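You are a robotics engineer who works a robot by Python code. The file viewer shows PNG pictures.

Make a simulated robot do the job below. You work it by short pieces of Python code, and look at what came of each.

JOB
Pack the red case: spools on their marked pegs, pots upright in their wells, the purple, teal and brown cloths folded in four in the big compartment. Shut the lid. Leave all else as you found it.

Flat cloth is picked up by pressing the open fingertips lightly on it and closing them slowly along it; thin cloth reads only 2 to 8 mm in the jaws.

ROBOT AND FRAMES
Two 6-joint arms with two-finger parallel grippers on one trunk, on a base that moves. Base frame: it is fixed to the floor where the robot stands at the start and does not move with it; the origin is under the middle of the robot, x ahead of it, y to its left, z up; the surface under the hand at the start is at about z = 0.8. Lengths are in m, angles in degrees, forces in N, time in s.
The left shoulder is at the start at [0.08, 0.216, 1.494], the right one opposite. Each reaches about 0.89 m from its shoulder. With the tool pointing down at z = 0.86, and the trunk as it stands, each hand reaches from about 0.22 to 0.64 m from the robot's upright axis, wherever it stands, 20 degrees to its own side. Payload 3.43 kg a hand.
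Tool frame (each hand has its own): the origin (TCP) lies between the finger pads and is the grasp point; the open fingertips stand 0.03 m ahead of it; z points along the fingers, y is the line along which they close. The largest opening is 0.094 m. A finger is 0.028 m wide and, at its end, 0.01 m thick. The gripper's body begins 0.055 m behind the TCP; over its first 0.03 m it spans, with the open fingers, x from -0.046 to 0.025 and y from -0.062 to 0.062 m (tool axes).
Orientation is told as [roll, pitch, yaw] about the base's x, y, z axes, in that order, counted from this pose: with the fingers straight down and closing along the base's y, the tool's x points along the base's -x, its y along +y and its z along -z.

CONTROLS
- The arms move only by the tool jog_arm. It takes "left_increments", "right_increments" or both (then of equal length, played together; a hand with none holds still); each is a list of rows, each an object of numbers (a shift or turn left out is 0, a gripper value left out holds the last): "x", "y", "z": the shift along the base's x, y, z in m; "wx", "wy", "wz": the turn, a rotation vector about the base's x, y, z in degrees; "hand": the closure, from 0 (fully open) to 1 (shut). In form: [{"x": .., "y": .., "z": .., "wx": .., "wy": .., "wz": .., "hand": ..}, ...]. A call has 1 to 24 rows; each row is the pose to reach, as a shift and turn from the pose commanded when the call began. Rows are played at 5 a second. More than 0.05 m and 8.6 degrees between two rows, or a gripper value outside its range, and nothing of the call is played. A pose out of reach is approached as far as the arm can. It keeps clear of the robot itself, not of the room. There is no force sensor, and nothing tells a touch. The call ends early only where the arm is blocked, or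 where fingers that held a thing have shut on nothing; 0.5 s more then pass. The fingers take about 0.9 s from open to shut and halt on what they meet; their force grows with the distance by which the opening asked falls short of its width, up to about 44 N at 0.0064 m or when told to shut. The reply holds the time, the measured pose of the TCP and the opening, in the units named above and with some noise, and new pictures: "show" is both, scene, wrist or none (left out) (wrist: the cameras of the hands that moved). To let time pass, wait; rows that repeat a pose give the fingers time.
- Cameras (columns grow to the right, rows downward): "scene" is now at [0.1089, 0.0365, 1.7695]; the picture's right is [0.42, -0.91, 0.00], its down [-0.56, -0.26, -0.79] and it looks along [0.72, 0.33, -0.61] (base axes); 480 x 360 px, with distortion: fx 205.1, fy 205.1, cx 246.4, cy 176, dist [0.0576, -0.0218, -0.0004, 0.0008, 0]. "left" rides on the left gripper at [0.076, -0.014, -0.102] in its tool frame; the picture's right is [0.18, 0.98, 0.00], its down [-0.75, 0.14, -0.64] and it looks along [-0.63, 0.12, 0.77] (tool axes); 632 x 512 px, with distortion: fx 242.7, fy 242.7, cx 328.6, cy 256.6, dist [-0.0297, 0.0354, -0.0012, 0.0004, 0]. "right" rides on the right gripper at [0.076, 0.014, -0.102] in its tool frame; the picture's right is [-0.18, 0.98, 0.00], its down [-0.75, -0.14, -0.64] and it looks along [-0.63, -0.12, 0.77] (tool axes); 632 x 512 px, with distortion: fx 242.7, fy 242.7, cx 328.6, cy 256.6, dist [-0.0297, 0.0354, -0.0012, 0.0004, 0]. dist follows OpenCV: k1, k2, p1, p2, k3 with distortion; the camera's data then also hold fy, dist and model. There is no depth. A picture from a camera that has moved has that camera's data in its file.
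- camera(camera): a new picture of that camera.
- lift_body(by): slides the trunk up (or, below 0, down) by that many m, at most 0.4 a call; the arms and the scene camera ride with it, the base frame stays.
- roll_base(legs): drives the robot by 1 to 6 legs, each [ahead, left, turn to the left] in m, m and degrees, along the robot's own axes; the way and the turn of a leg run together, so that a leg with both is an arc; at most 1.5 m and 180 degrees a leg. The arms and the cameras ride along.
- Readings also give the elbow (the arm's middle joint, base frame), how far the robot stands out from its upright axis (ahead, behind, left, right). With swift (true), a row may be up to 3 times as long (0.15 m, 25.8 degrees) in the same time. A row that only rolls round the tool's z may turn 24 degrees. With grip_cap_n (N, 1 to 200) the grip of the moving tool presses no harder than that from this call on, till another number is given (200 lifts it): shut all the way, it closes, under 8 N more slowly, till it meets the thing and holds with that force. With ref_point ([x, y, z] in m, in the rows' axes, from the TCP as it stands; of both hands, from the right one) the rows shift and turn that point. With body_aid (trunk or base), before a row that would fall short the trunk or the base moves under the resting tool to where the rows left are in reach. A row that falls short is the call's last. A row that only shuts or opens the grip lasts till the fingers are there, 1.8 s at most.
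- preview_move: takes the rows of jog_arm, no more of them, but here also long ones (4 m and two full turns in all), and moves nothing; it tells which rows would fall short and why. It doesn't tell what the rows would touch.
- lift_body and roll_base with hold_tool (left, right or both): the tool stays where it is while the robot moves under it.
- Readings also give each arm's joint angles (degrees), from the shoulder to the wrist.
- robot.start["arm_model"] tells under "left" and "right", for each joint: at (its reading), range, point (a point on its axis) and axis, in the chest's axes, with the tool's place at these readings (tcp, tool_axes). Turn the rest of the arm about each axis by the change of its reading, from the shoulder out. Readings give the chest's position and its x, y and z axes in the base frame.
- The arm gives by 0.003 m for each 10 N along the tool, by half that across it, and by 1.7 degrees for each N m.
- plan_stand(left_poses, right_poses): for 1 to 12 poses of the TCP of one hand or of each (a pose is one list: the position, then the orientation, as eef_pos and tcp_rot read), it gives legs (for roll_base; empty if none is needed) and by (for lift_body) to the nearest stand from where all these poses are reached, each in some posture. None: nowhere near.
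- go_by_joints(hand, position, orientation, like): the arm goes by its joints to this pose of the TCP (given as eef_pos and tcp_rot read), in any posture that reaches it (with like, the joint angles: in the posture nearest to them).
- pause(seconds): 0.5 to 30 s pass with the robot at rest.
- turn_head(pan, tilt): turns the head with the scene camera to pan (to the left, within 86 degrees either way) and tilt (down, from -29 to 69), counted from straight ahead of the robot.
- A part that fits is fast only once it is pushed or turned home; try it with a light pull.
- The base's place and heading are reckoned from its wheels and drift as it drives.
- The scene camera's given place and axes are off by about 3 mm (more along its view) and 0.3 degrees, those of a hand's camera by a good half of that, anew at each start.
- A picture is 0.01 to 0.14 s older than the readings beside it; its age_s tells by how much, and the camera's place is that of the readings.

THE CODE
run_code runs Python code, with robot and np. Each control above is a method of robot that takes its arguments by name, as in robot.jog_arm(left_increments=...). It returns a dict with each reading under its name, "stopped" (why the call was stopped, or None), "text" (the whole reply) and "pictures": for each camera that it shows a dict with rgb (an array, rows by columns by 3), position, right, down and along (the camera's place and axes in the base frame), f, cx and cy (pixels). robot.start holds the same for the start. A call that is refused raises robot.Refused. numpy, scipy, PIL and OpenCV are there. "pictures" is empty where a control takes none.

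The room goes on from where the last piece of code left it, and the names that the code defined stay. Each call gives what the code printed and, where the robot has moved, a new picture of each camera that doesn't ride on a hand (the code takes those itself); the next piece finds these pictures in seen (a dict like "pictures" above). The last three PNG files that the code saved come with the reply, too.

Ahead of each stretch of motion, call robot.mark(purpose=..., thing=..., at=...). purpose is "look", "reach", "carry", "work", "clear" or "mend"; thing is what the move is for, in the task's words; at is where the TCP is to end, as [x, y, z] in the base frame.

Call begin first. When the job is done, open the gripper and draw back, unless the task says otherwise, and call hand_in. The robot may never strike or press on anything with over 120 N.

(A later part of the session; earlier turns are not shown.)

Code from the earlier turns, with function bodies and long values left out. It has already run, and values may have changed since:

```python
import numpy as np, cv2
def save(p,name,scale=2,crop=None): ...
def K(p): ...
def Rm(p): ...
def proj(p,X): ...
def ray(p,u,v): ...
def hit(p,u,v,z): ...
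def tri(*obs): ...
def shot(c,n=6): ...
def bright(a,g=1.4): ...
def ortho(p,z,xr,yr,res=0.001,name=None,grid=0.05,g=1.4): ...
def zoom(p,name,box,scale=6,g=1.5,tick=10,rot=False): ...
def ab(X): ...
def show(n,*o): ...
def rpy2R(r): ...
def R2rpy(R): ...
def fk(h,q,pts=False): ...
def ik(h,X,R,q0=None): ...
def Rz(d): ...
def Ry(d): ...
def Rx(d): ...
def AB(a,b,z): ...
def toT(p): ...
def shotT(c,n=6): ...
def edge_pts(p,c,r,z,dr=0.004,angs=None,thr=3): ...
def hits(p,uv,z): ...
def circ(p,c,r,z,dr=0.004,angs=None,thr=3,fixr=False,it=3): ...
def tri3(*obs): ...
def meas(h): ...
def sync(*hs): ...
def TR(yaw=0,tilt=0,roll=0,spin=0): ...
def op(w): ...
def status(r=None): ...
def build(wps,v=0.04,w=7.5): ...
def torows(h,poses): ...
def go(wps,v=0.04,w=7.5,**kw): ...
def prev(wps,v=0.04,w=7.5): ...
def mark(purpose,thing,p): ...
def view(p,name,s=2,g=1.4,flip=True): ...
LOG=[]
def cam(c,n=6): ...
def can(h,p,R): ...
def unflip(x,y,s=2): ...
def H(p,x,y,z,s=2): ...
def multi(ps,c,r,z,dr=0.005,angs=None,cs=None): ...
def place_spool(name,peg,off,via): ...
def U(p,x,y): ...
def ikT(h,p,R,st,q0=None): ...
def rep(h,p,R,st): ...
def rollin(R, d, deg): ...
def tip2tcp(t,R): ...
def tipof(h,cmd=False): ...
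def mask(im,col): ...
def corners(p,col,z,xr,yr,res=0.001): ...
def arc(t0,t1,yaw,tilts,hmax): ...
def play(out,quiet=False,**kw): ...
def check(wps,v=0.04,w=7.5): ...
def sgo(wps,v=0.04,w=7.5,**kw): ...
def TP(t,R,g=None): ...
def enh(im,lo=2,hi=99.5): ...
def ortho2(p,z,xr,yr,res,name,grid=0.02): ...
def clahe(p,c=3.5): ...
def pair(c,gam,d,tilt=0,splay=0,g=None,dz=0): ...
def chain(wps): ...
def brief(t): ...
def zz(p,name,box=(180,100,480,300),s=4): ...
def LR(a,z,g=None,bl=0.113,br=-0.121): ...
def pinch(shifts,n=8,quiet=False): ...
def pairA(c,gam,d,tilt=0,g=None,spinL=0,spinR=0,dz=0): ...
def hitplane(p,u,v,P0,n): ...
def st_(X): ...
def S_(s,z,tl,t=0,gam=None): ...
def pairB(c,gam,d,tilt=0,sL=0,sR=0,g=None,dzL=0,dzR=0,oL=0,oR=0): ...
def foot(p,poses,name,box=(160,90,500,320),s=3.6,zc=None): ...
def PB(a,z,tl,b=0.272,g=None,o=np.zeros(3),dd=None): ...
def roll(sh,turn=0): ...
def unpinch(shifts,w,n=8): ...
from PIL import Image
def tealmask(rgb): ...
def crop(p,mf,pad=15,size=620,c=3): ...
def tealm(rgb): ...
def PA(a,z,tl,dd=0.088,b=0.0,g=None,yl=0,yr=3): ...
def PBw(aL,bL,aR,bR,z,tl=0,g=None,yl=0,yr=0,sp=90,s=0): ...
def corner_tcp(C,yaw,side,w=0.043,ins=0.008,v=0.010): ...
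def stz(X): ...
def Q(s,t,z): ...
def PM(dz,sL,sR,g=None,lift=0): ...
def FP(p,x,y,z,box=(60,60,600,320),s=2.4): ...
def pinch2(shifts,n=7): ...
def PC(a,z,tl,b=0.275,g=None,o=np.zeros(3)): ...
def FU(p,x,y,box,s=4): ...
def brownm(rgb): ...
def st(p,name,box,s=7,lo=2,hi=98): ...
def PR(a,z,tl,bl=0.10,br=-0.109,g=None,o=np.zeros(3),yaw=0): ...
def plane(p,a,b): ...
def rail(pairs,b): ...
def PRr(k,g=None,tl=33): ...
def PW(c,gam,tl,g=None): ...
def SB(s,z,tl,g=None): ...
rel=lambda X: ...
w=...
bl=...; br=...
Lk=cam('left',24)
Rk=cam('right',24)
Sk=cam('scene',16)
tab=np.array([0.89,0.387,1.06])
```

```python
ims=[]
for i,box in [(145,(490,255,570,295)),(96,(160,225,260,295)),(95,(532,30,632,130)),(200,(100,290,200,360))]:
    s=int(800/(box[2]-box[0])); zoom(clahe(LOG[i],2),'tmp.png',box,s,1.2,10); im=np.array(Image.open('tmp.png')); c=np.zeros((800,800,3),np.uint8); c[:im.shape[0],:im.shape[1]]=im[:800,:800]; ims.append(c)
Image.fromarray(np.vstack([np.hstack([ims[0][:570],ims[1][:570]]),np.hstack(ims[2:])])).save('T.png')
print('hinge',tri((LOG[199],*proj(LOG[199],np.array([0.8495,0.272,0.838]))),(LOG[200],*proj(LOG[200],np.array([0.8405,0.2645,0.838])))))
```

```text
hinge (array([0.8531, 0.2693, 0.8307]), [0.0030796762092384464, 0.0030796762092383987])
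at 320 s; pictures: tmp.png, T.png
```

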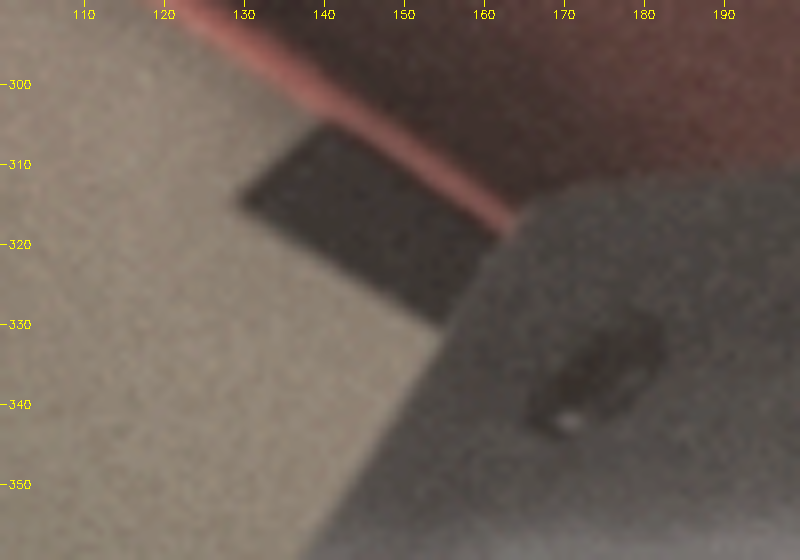

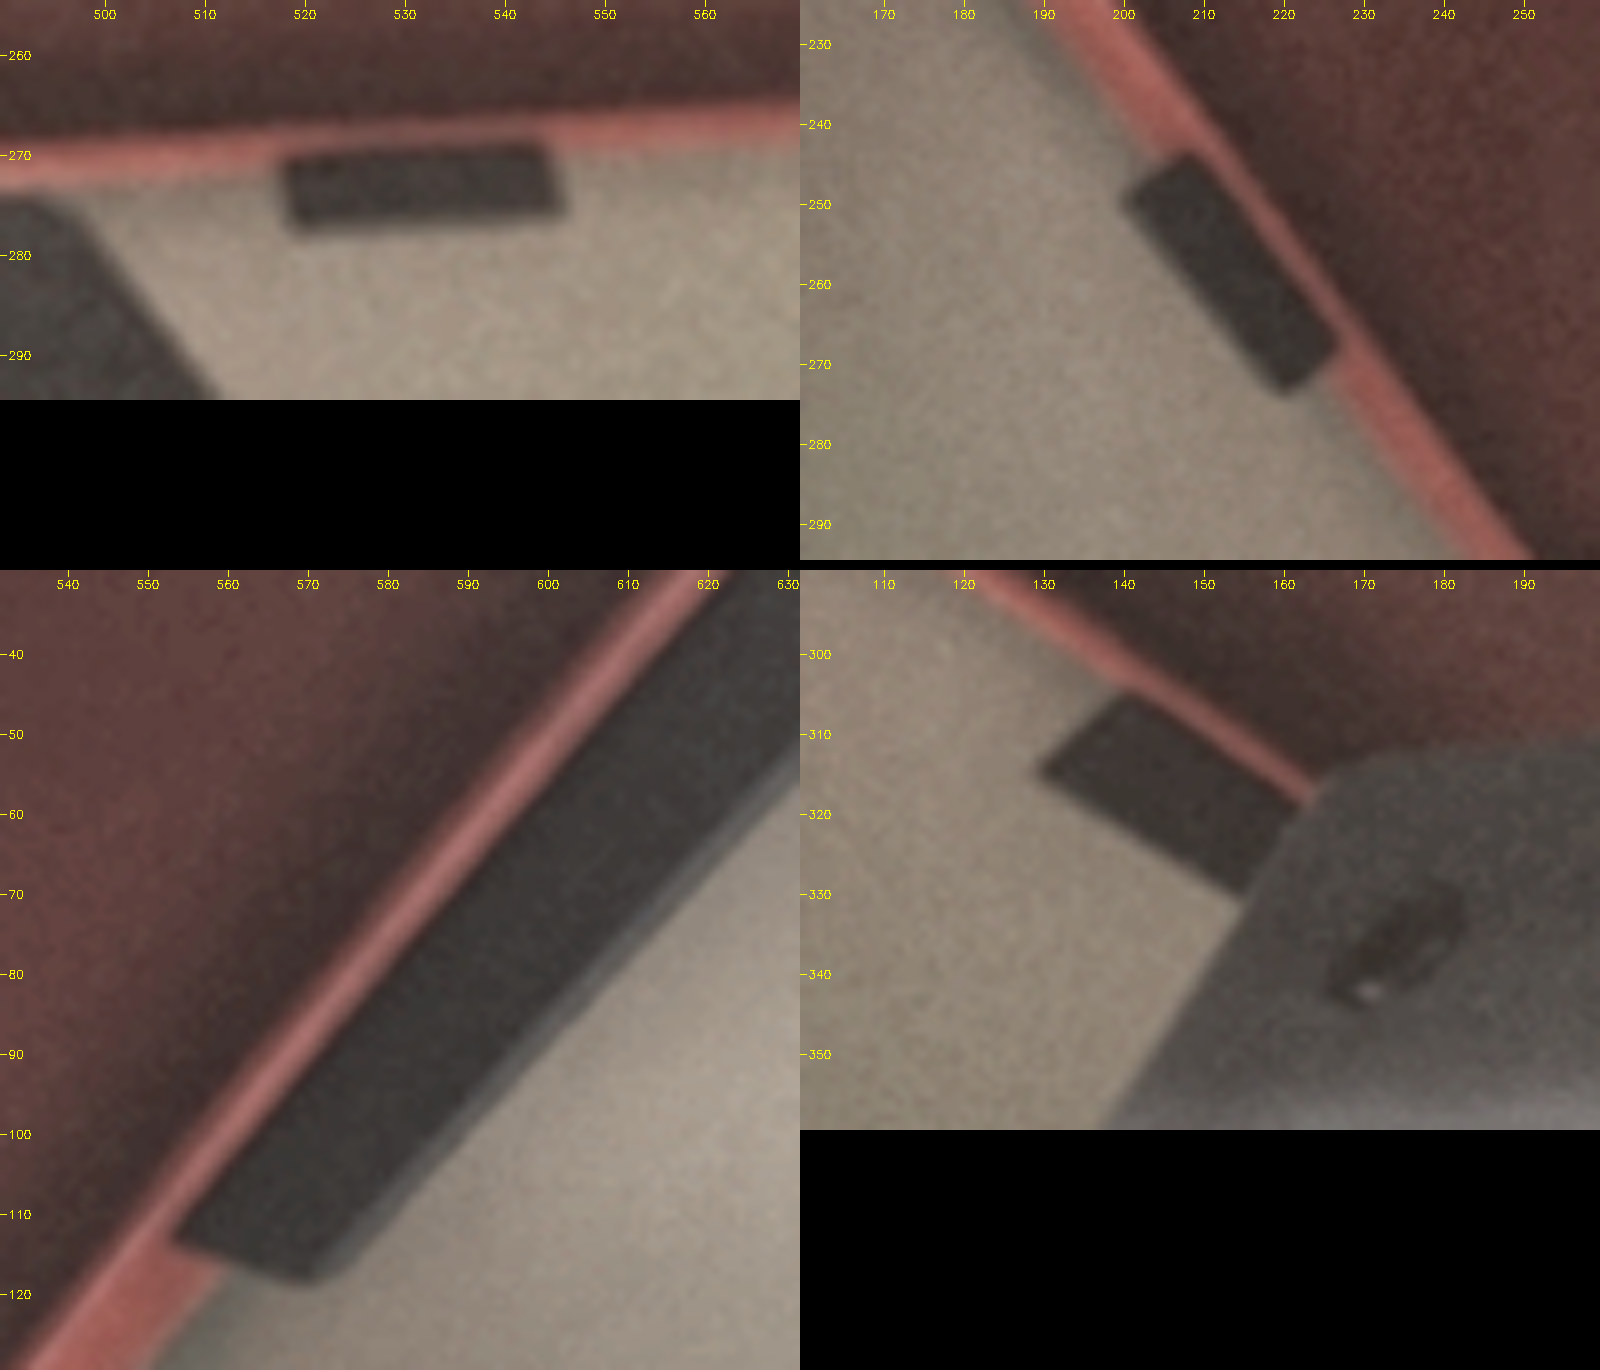

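```python
A_,B_,C_,D_=LOG[145],LOG[96],LOG[95],LOG[200]
def pr(nm,*o): X,e=tri(*o); print(nm,X,np.round(e,4)); return X
pr('base right',(A_,517,270.3),(B_,208,243),(C_,552.5,113),(D_,140.5,304.7),(Sk,221,118.5))
pr('top right',(A_,518.5,277.5),(B_,200,249.3),(C_,568.5,118.7),(D_,129.3,314.5),(Sk,221,115))
pr('base left',(A_,544,268.7),(B_,227,268),(Sk,206.5,118.7))
pr('top left',(A_,546,275.8),(B_,219.5,273.5),(Sk,206.3,115.3))
print('scene rim edge, back edge',hit(Sk,214,119.8,1.045),hit(Sk,214,112.2,1.04), hit(Sk,214,113.8,1.06))
print('lid corner',tri(U(LOG[92],150,826),U(LOG[93],838,530)),tri(U(LOG[92],108,828),U(LOG[93],865,541)))
# previous hinge look from near views
print('hinge2',tri(FU(Lk,340,300,bl),FU(Rk,980,318,br)),tri(FU(LOG[202],95,228,(120,60,450,300)),FU(LOG[203],1227,265,(210,60,540,300))))
```

```text
base right [0.8834 0.3588 1.0474] [0.0019 0.005  0.0053 0.0002 0.0035]
top right [0.8858 0.3583 1.0628] [0.0022 0.0042 0.0048 0.0006 0.0025]
base left [0.8771 0.4162 1.048 ] [0.0029 0.0048 0.0021]
top left [0.8793 0.4148 1.0637] [0.0038 0.0049 0.0016]
scene rim edge, back edge [0.8735 0.3873 1.045 ] [0.9207 0.3915 1.04  ] [0.8918 0.3865 1.06  ]
lid corner (array([0.8869, 0.1899, 1.0397]), [0.0006295674468024913, 0.0006295674468026955]) (array([0.9295, 0.1912, 1.0385]), [0.002323857520763607, 0.0023238575207636257])
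hinge2 (array([0.8549, 0.2686, 0.8252]), [0.0024177076333800657, 0.002417707633379774]) (array([0.8495, 0.2704, 0.8334]), [0.0029011378048542534, 0.002901137804854252])
at 320 s; pictures: none, as the robot has not moved
```

```python
HA,HZ,TB=0.848,0.836,0.387
def LP(r,n,th): t=np.radians(th); return np.array([HA-r*np.cos(t)+n*np.sin(t),TB,HZ+r*np.sin(t)+n*np.cos(t)])
def lidpose(th,tau,r,n,w_,back=0):
    R=TR(0,tau,0,-90); return {'left':TP(LP(r,n,th)-back*R[:,2],R,op(w_))}
arc=[(97.3,18,0.2115,0.0083,0.028),(90,18,0.2145,0.007,0.023),(81,19,0.217,0.0075,0.017),(70,21,0.2185,0.0085,0.013),(58,32,0.2185,0.0085,0.013),(46,44,0.2185,0.0085,0.013),(34,56,0.2185,0.0085,0.013),(22,66,0.2185,0.0085,0.013),(11,69,0.2195,0.0085,0.014),(0,69,0.2215,0.008,0.014)]
Rrest=TP([0.56,0.0,0.97],TR(0,20,0,90),op(0.06))
w=[{'left':TP([0.775,0.365,1.0],TR(0,18,-3,-90),op(0.028)),'right':TP([0.68,0.12,0.95],TR(0,15,4,90),op(0.045))},{'left':TP([0.81,0.385,1.085],TR(0,20,0,-90),op(0.028)),'right':Rrest},lidpose(*arc[0],back=0.04)]
print(check(w+[lidpose(*a) for a in arc]))
p,R,_=lidpose(*arc[0])['left']; print([(p+R@np.array(q)).round(3) for q in [(0,.062,-.055),(0,-.062,-.055),(0,.034,0),(0,-.034,0)]])
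```

```text
True
[array([0.916, 0.387, 1.145]), array([0.798, 0.387, 1.106]), array([0.906, 0.387, 1.084]), array([0.842, 0.387, 1.063])]
at 320 s; pictures: scene
```

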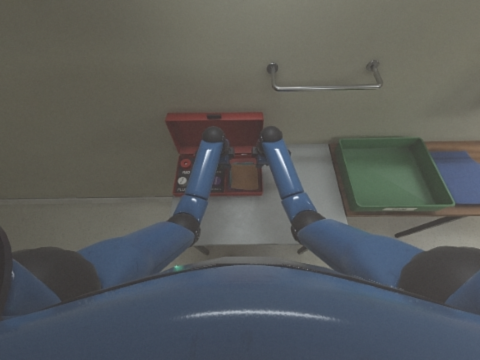

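```python
mark('reach','lid: its tab',lidpose(*arc[0])['left'][0])
if sgo(w):
    Lk=cam('left',8);Sk=cam('scene',12)
    view(Lk,'L.png'); zoom(clahe(Sk,2),'Sz.png',(160,85,270,200),10,1.2,10)
```

```text
10 rows
left [0.8616 0.3852 1.1117] rpy [ 17.8   0.1 -89.9] open 0.0287 err [ 0.2 -1.8  0.4] q [-8.8, 38.6, 0.0, 80.1, -2.8, -101.0, -82.4]
right [ 0.5496 -0.0015  0.9983] rpy [-20.   -0.2  89.8] open 0.0589 err [-0.1 -1.5  0.1] q [9.6, -18.0, 0.0, 132.8, 3.3, -95.0, -98.3]
t 322.8 chest [0.175  0.2504 1.448 ] stopped None
at 323 s; pictures: scene, L.png, Sz.png
```

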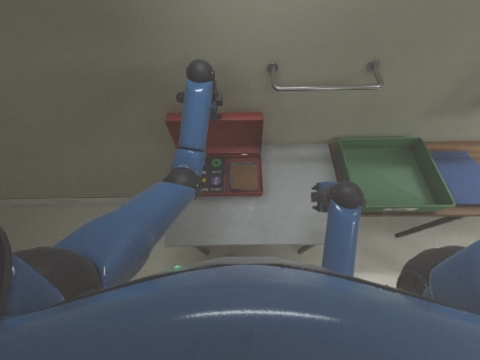

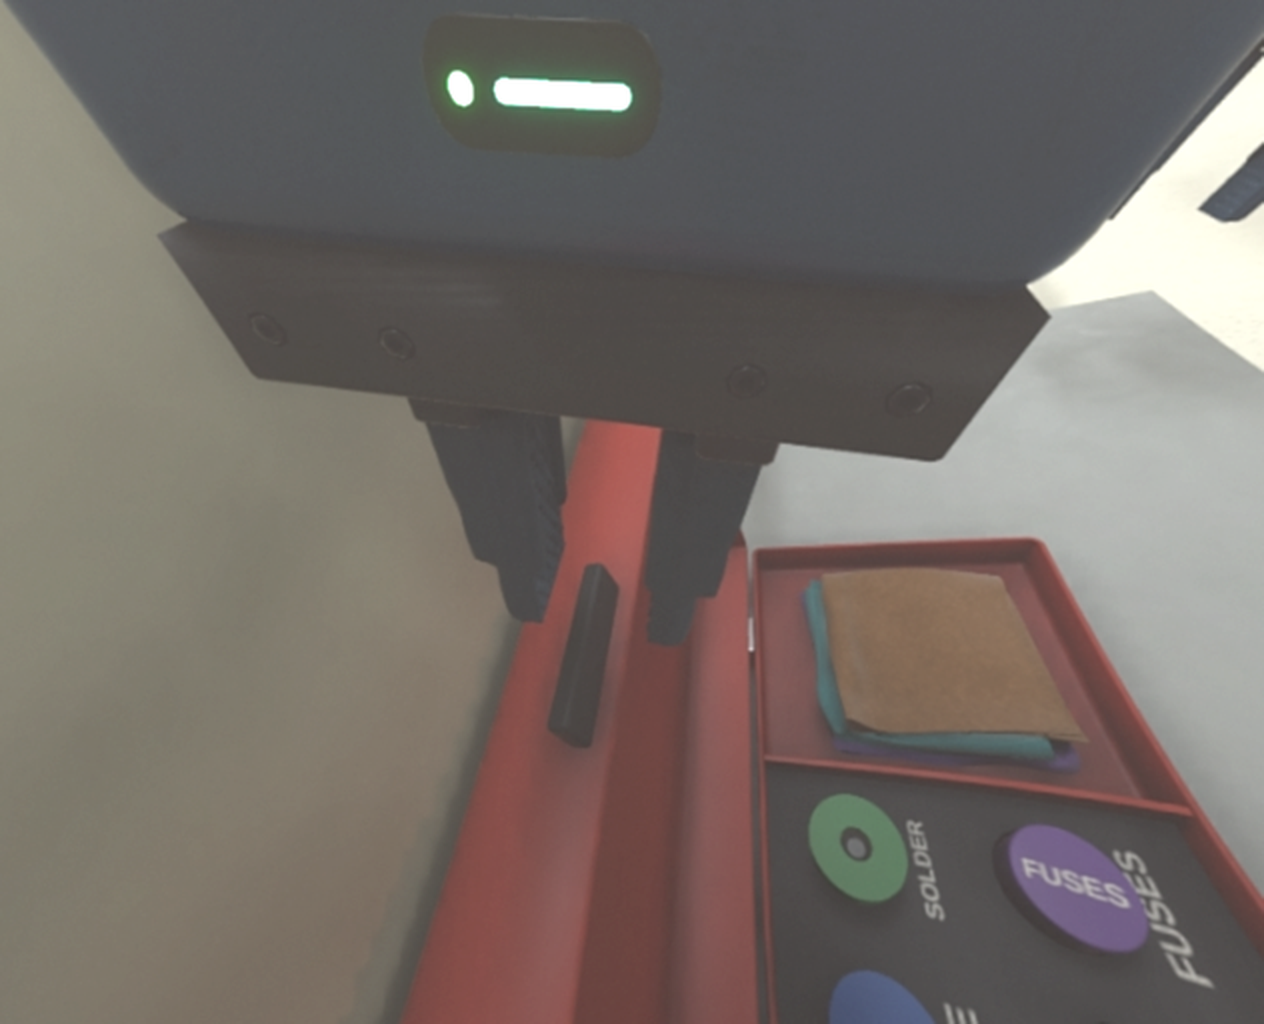

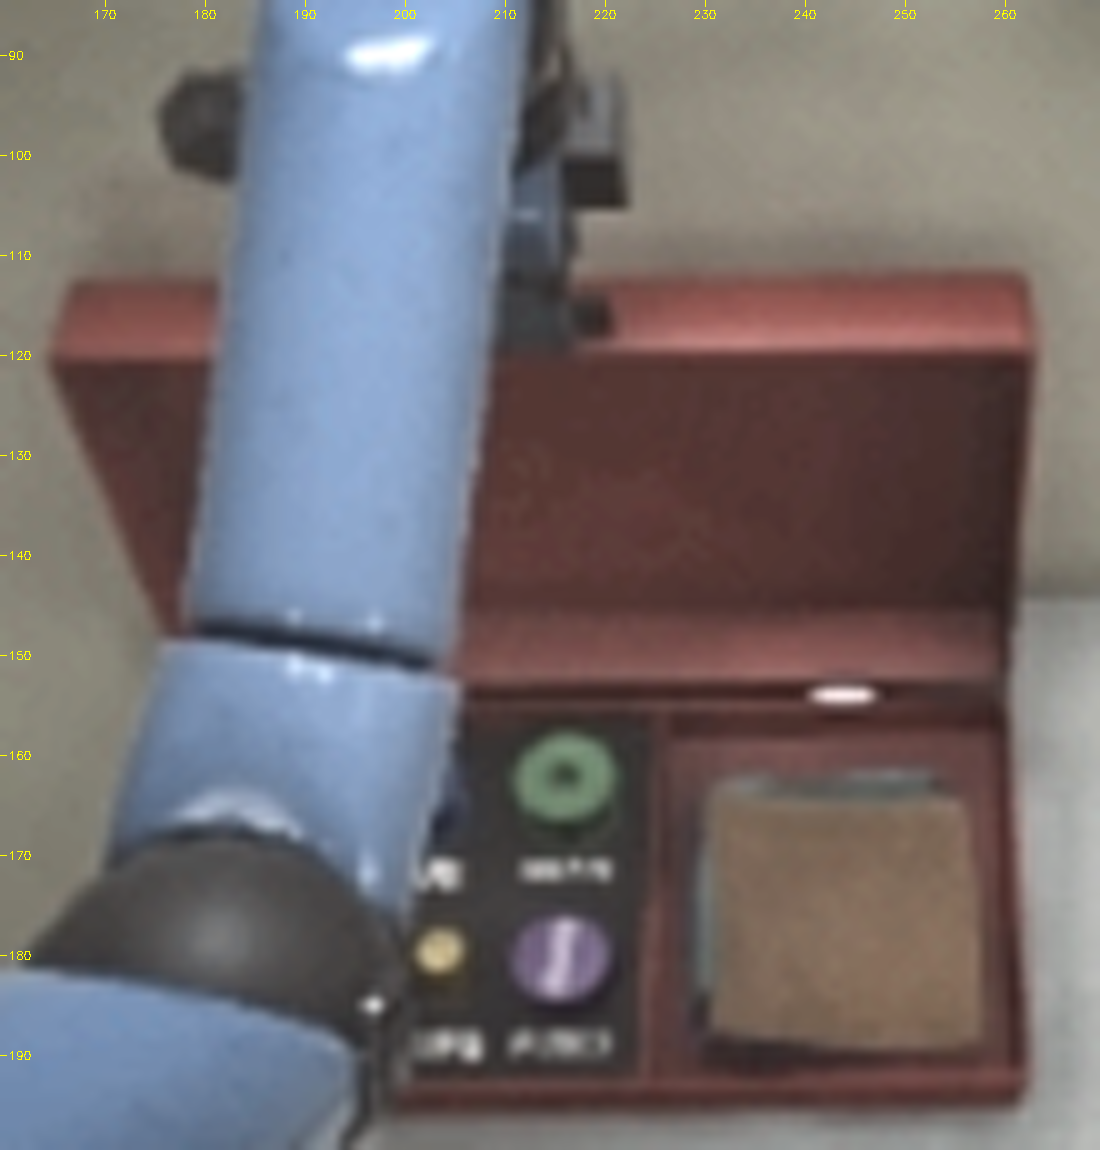

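```python
bt=(300,120,380,245); foot(Lk,[],'f1.png',box=bt,s=9)
def toLid(X,th=97.3): t=np.radians(th); da,dz=X[0]-HA,X[2]-HZ; return np.array([-da*np.cos(t)+dz*np.sin(t),da*np.sin(t)+dz*np.cos(t),X[1]]).round(4)
X1,e=tri(U(Lk,619,588),(C_,552.5,113),(D_,140.5,304.7),(Sk,221,118.5)); print('base front right',X1,toLid(X1),np.round(e,4))
X2,e=tri(U(Lk,603,566),(C_,568.5,118.7),(D_,129.3,314.5),(Sk,221,115)); print('top front right',X2,toLid(X2),np.round(e,4))
for nm,q,z in [('top back right',(586,566),X2[2]-0.001),('top back left',(548,727),X2[2]-0.001),('top front left',(571,730),X2[2]),('base front left',(590,746),X1[2]),('rim edge',(612,746),X1[2]),('back edge',(490,740),X1[2]-0.006)]: X=H(Lk,*q,z); print(nm,X,toLid(X))
print('hinge',tri(U(Lk,751,636),(Sk,243.8,154),FU(LOG[202],95,228,(120,60,450,300)),FU(LOG[203],1227,265,(210,60,540,300))))
```

```text
base front right [0.8819 0.36   1.0482] [0.2148 0.0067 0.36  ] [0.0015 0.0046 0.0019 0.0034]
top front right [0.8845 0.3593 1.0634] [0.2302 0.0073 0.3593] [0.002  0.0043 0.0013 0.003 ]
top back right [0.8905 0.3606 1.0624] [0.23   0.0134 0.3606]
top back left [0.8896 0.4208 1.0624] [0.2299 0.0125 0.4208]
top front left [0.8813 0.4212 1.0634] [0.2298 0.0041 0.4212]
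base front left [0.8804 0.4212 1.0482] [0.2146 0.0052 0.4212]
rim edge [0.873  0.4204 1.0482] [ 0.2136 -0.0022  0.4204]
back edge [0.9214 0.4216 1.0422] [0.2138 0.0466 0.4216]
hinge (array([0.8492, 0.2692, 0.8324]), [0.0018193672696082718, 0.0033838503908160656, 0.003865113991190482, 0.0023930222107407975])
at 323 s; pictures: f1.png
```

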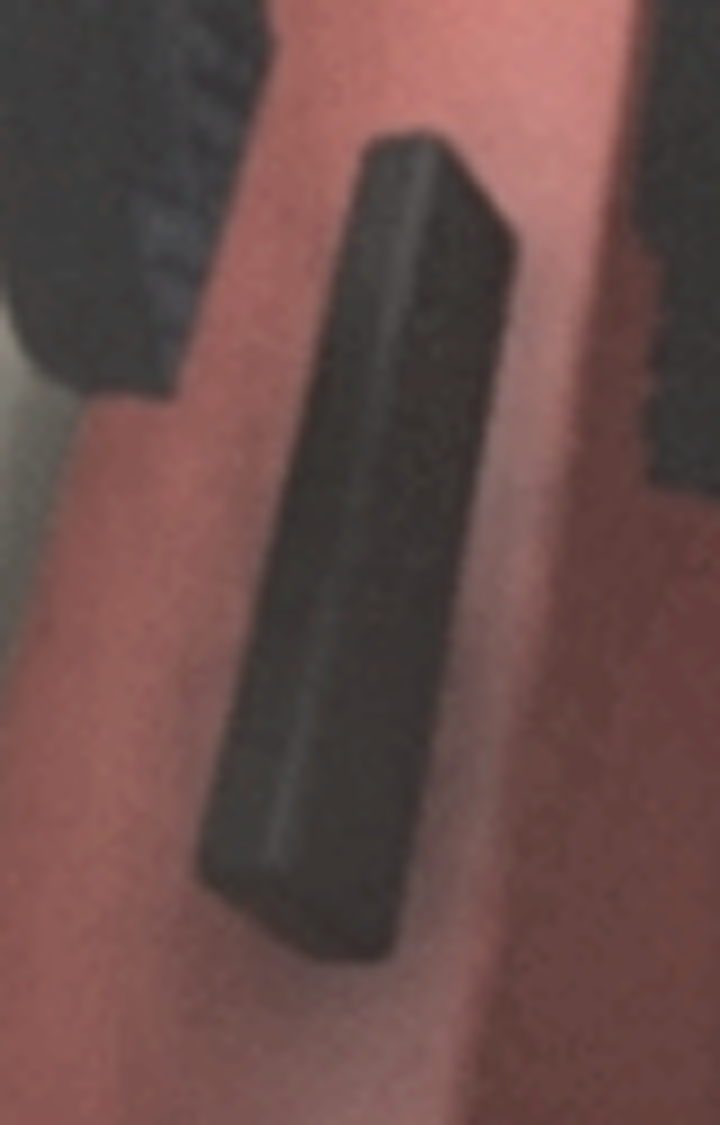

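```python
TB=0.39
arc=[(97.3,18,0.212,0.0098,0.028),(90,18,0.215,0.008,0.023),(81,19,0.2178,0.008,0.017),(70,21,0.2192,0.009,0.013),(58,32,0.2195,0.009,0.013),(46,44,0.2198,0.009,0.013),(34,56,0.22,0.009,0.013),(22,66,0.2205,0.009,0.013),(11,69,0.2215,0.0085,0.014),(0,69,0.223,0.008,0.014)]
mark('work','lid: swing it shut',lidpose(*arc[-1])['left'][0])
w=[dict(lidpose(*arc[0],back=0.012),n=1.5),dict(lidpose(*arc[0]),n=1.6),dict(lidpose(*arc[1]),n=2.2),dict(lidpose(*arc[2]),n=2),dict(lidpose(*arc[3]),n=2),dict(lidpose(*arc[4]),n=2),dict(lidpose(*arc[5]),n=2.2)]
if sgo(w,v=0.025):
    Lk=cam('left',6);Sk=cam('scene',6)
    view(Lk,'L.png'); foot(Lk,[],'f1.png',box=(280,130,390,260),s=8)
```

```text
14 rows
left [0.6797 0.3885 1.0231] rpy [ 43.9   0.  -90.1] open 0.0142 err [-1.3 -1.5  1.2] q [-15.5, -7.6, 0.0, 120.0, -11.2, -69.9, -75.0]
right [ 0.5477 -0.0012  0.9991] rpy [-20.1  -0.2  89.8] open 0.0589 err [-2.  -1.2  0.9] q [9.6, -18.0, 0.0, 132.8, 3.3, -95.0, -98.3]
t 325.9 chest [0.1723 0.2507 1.4481] stopped None
at 326 s; pictures: scene, L.png, f1.png
```

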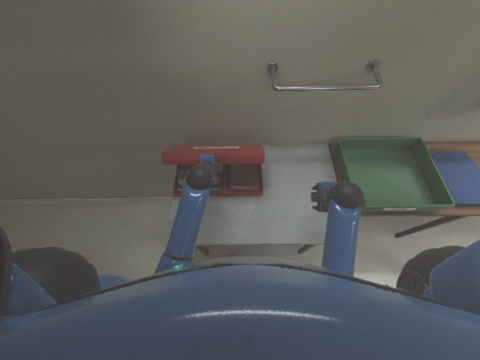

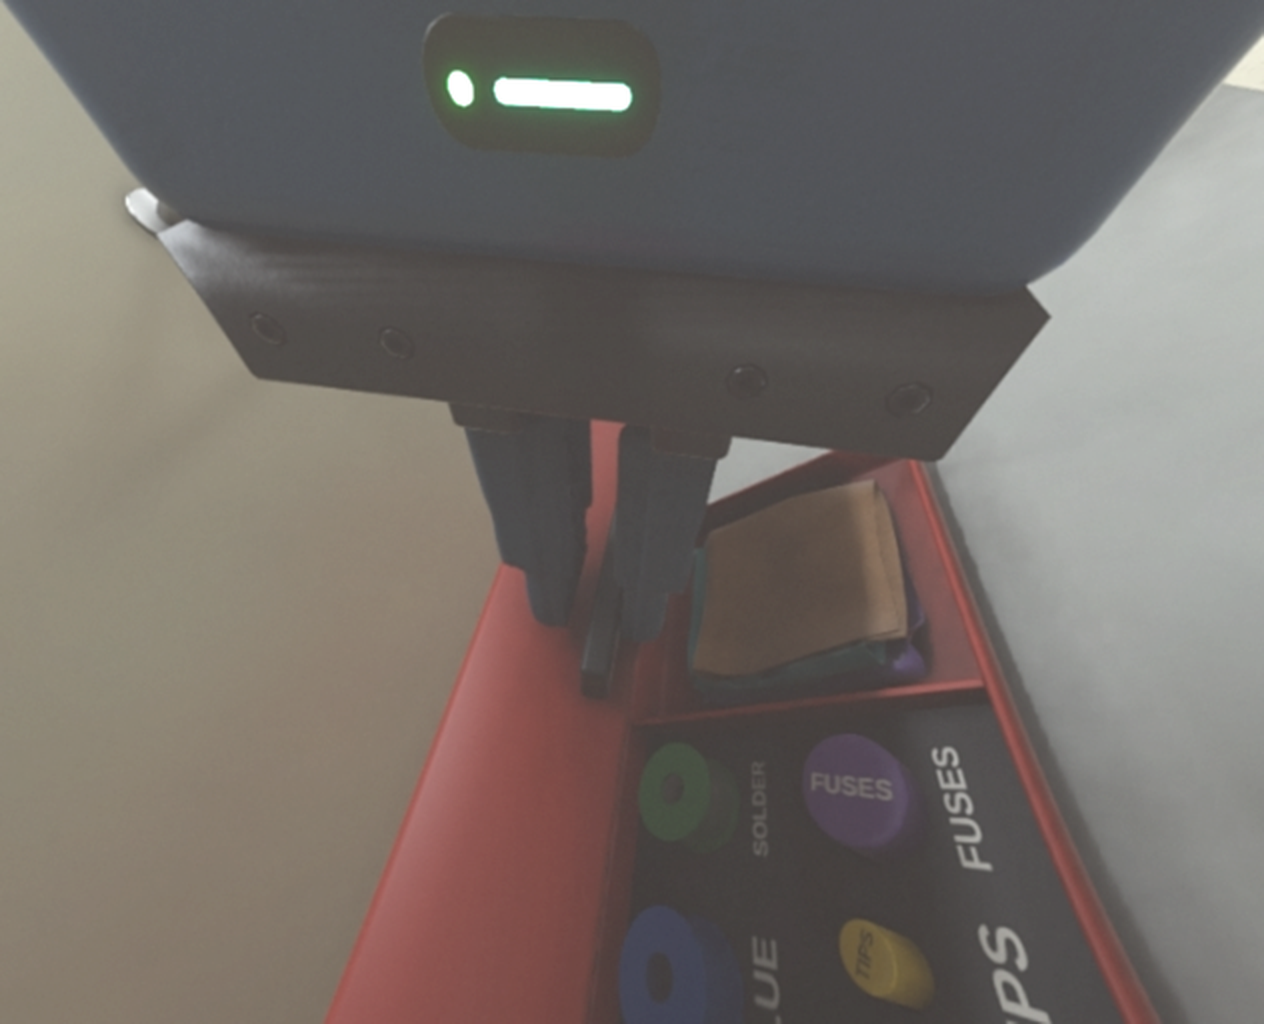

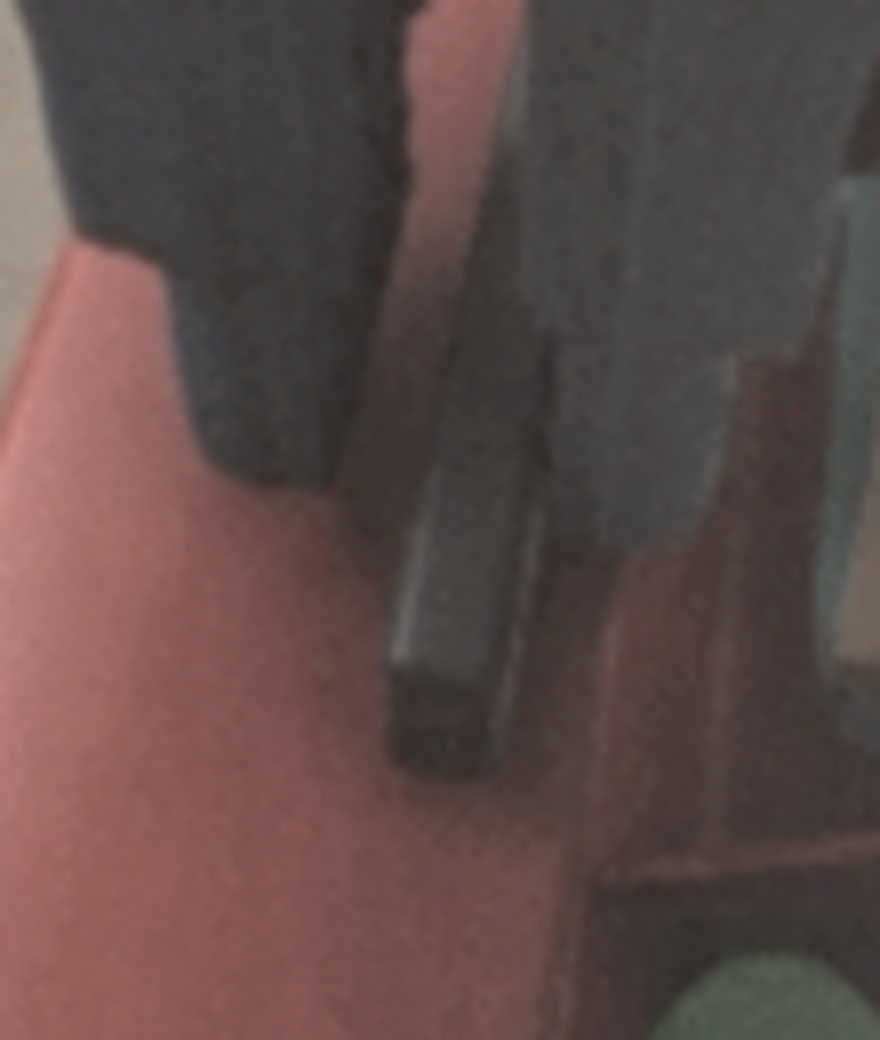

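```python
bt=(280,130,390,260); pT,RT=meas('left')
for nm,q in [('top',(440,672)),('base',(440,776))]:
    X=hitplane(*FU(Lk,*q,bt,8),np.array([0,0.421,0]),np.array([0,1.,0])); print(nm,X,(RT.T@(X-pT)).round(4),toLid(X,45.3))
print(toLid(tipof('left'),45.3))
```

```text
top [0.6856 0.421  1.0126] [ 0.0325 -0.0031  0.0116] [0.2398 0.0088 0.421 ]
base [0.6986 0.421  0.9996] [ 0.0325 -0.0027  0.03  ] [0.2214 0.0089 0.421 ]
[0.2214 0.0115 0.3885]
at 326 s; pictures: none, as the robot has not moved
```

```python
for zt in [0.030,0.035,0.040]:
    o_=[RT.T@(hitplane(*U(Lk,*q),pT+RT[:,2]*zt,RT[:,2])-pT) for q in [(421,780),(345,985),(612,790),(583,1000)]]
    tb=[RT.T@(hitplane(*FU(Lk,*q,bt,8),pT+RT[:,2]*zt,RT[:,2])-pT) for q in [(390,765),(498,772)]]
    print(zt,np.round(o_,4)[:,:2].tolist(),np.round(tb,4)[:,:2].tolist())
Sp=[p for p in LOG if p['name']=='scene'][-2]
zoom(clahe(Sp,2),'a.png',(160,140,275,205),9,1.2,10); zoom(clahe(Sk,2),'b.png',(160,140,275,205),9,1.2,10)
Image.fromarray(np.vstack([np.array(Image.open('a.png')),np.array(Image.open('b.png'))])).save('T.png'); print(Sp['position'],Sk['position'])
```

```text
0.03 [[0.0596, 0.0345], [0.0941, 0.0337], [0.0532, -0.0115], [0.0883, -0.0121]] [[0.0324, 0.0008], [0.0315, -0.0065]]
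0.035 [[0.059, 0.0364], [0.0948, 0.0355], [0.0523, -0.0114], [0.0888, -0.012]] [[0.0308, 0.0013], [0.0299, -0.0062]]
0.04 [[0.0584, 0.0382], [0.0955, 0.0373], [0.0514, -0.0113], [0.0892, -0.0119]] [[0.0291, 0.0019], [0.0282, -0.0059]]
[0.2696 0.2507 1.6911] [0.2663 0.2512 1.6914]
at 326 s; pictures: a.png, b.png, T.png
```

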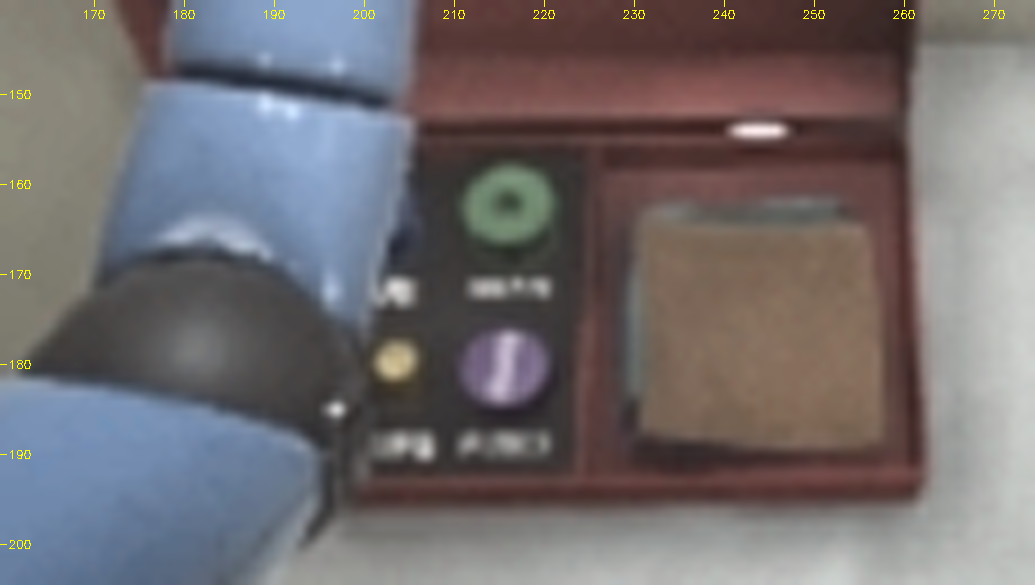

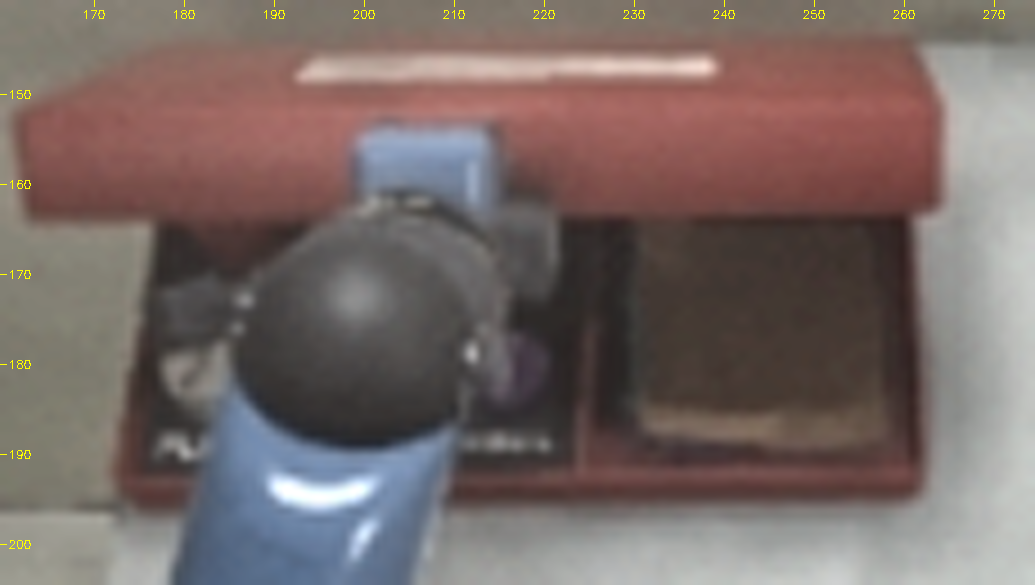

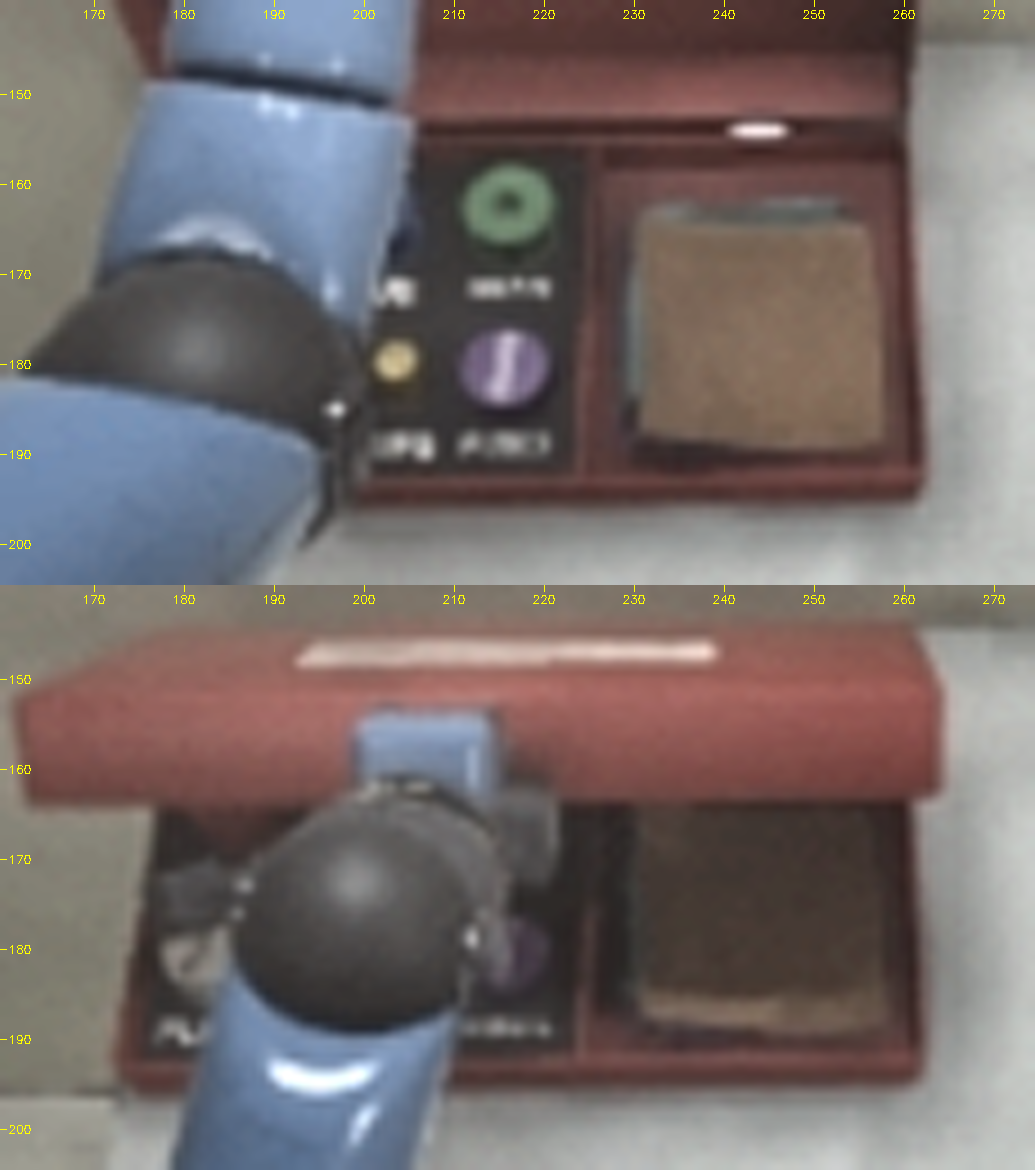

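```python
w=[dict(lidpose(*arc[6]),n=2.2),dict(lidpose(*arc[7]),n=2.2),dict(lidpose(*arc[8]),n=2.2),dict(lidpose(4,69,0.222,0.008,0.014),n=1.8),dict(lidpose(-0.3,69,0.2225,0.008,0.0165),n=2.2)]
if sgo(w,v=0.025):
    Lk=cam('left',6);Sk=cam('scene',6);Rk=cam('right',6)
    view(Lk,'L.png'); foot(Lk,[],'f1.png',box=(280,130,390,260),s=8); view(Rk,'R.png')
```

```text
11 rows
left [0.5967 0.3885 0.8538] rpy [ 68.9  -0.1 -89.9] open 0.0174 err [-0.7 -1.5  0.2] q [-27.2, -21.6, 0.0, 86.2, -94.2, -25.1, 15.1]
right [ 0.5485 -0.0017  0.9989] rpy [-20.   -0.2  89.8] open 0.0589 err [-1.2 -1.7  0.7] q [9.7, -18.0, 0.0, 132.8, 3.4, -95.0, -98.3]
t 329.3 chest [0.1732 0.2503 1.4481] stopped None
at 329 s; pictures: scene, L.png, f1.png, R.png
```

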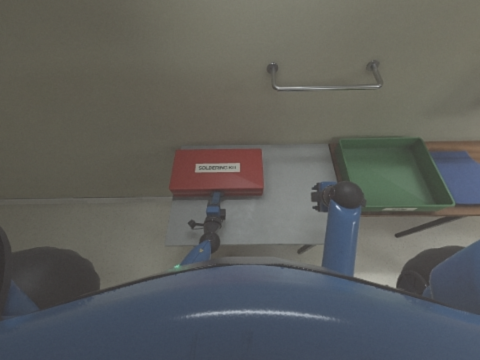

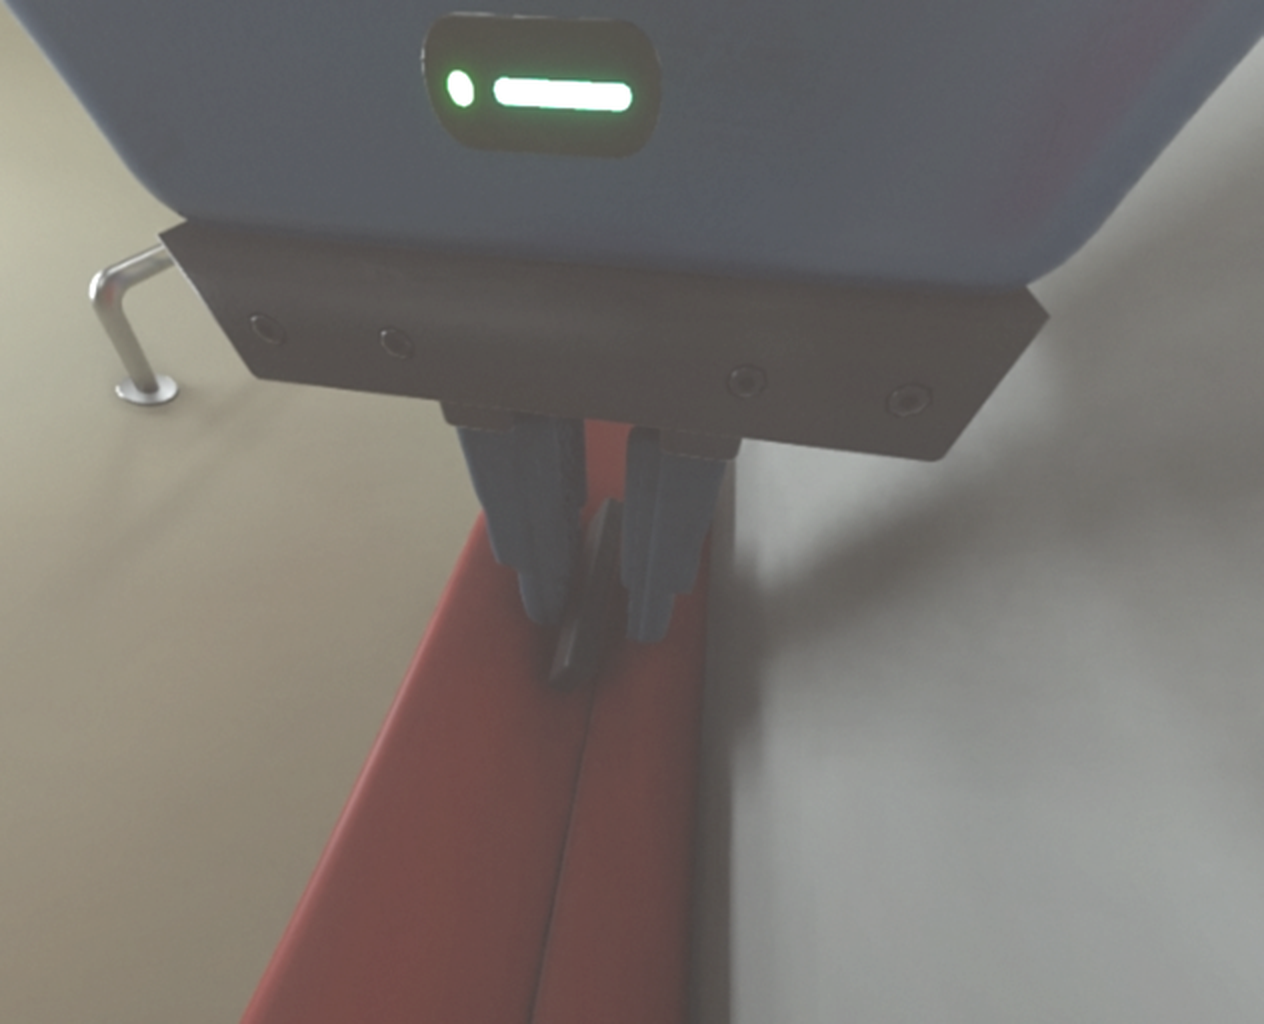

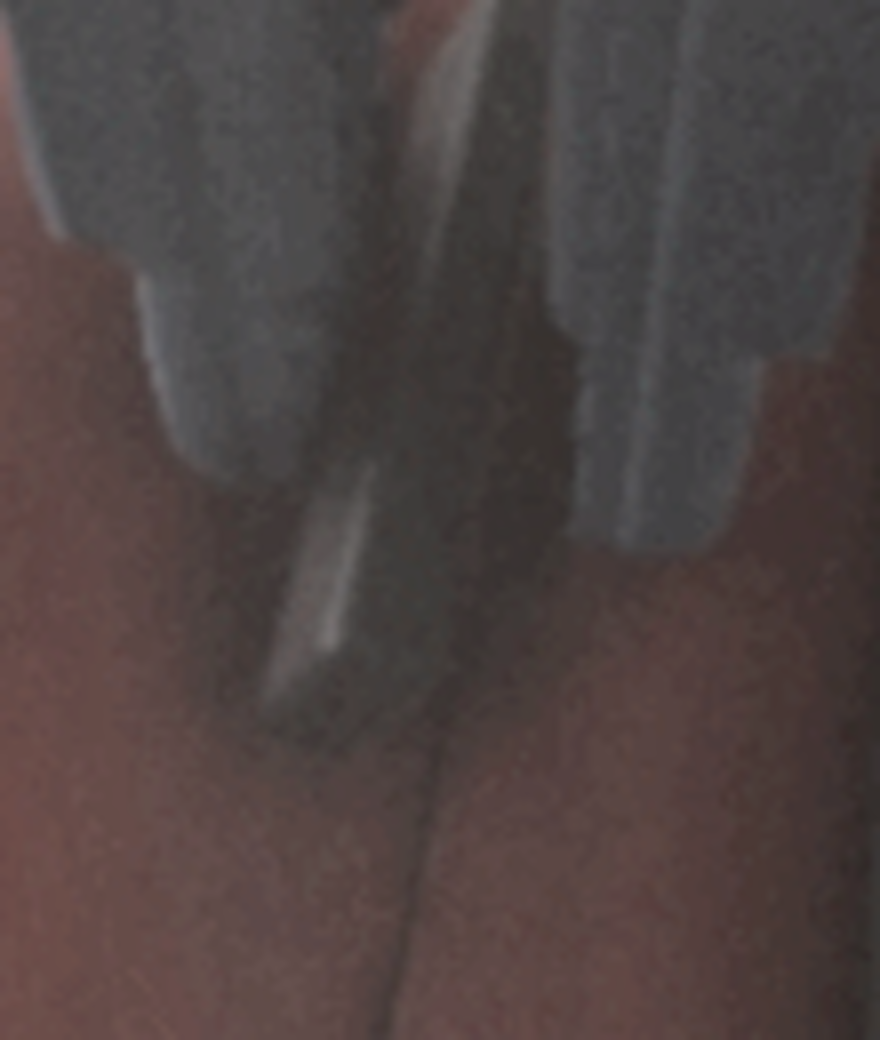

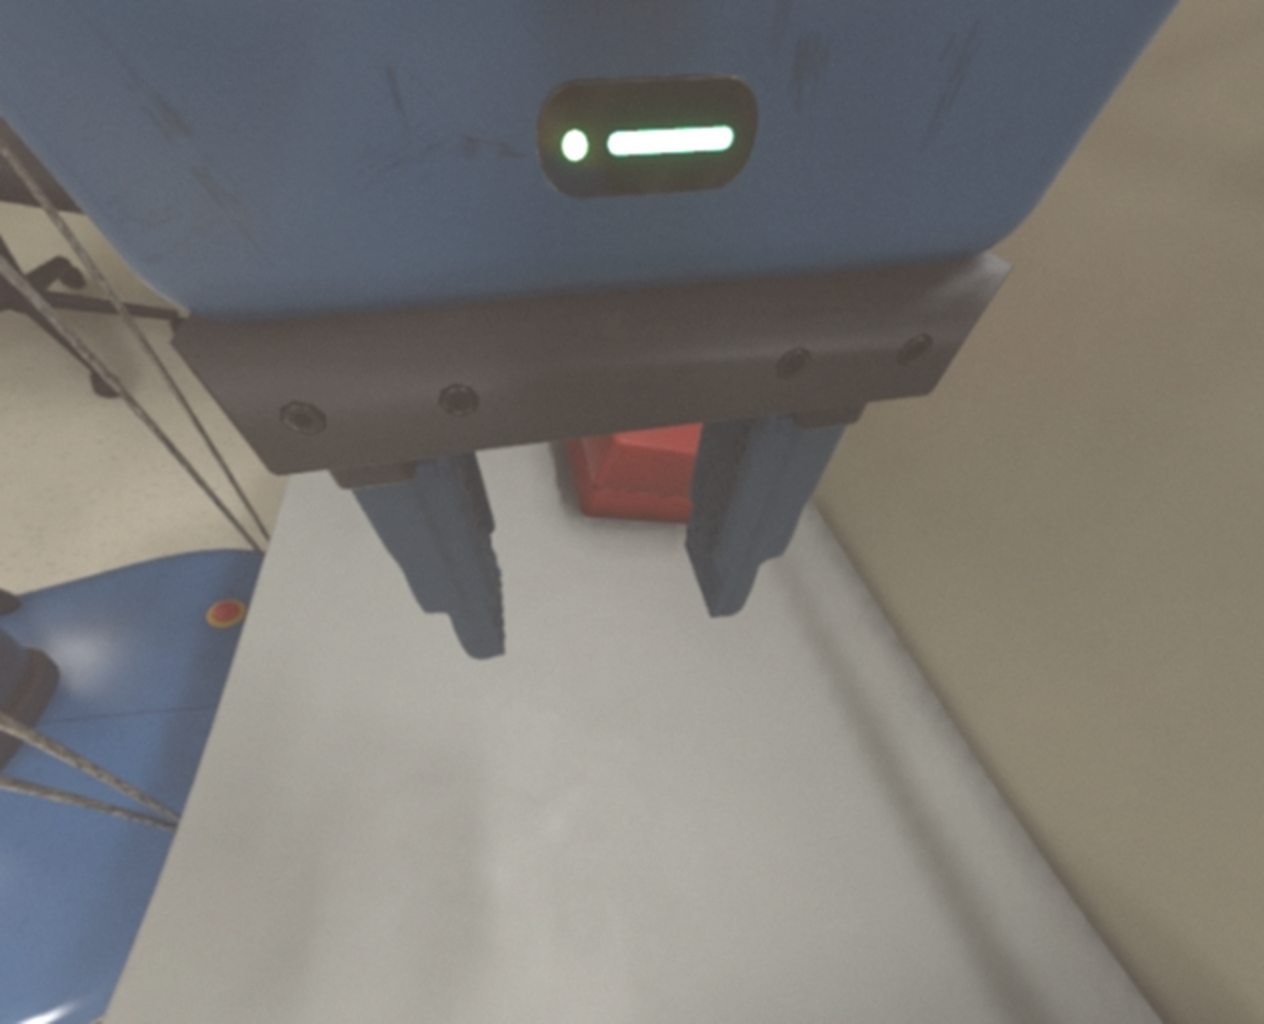

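```python
mark('clear','lid',[0.53,0.42,0.98])
p0=tipof('left',True); R_=TR(0,69,0,-90)
w=[{'left':TP(p0-0.024*R_[:,2],R_,op(0.02)),'n':2},{'left':TP([0.58,0.40,0.895],TR(0,52,0,-90),op(0.06)),'right':(None,None,op(0.075))},{'left':TP([0.55,0.42,0.96],TR(0,30,0,-90),0.0),'right':(None,None,0.0)}]
if sgo(w,v=0.035):
    Lk=cam('left',6);Sk=cam('scene',10)
    view(Lk,'L.png'); Image.fromarray(bright(Sk['rgb'],1.3)).resize((1440,1080),Image.LANCZOS).save('S.png')
    Image.fromarray(bright(robot.start['pictures']['scene']['rgb'],1.3)).resize((1440,1080),Image.LANCZOS).save('S0.png')
```

```text
8 rows
left [0.5348 0.4181 0.9859] rpy [ 30.   -0.1 -90.2] open 0.094 err [-0.2 -1.9 -0.1] q [-15.1, -26.6, 0.0, 133.4, -7.3, -77.7, -75.6]
right [ 0.5494 -0.0017  0.9982] rpy [-20.   -0.2  89.8] open 0.094 err [-0.3 -1.7  0. ] q [9.7, -17.9, 0.0, 132.7, 3.3, -95.0, -98.3]
t 331.3 chest [0.174  0.2502 1.448 ] stopped None
at 331 s; pictures: scene, L.png, S.png, S0.png
```

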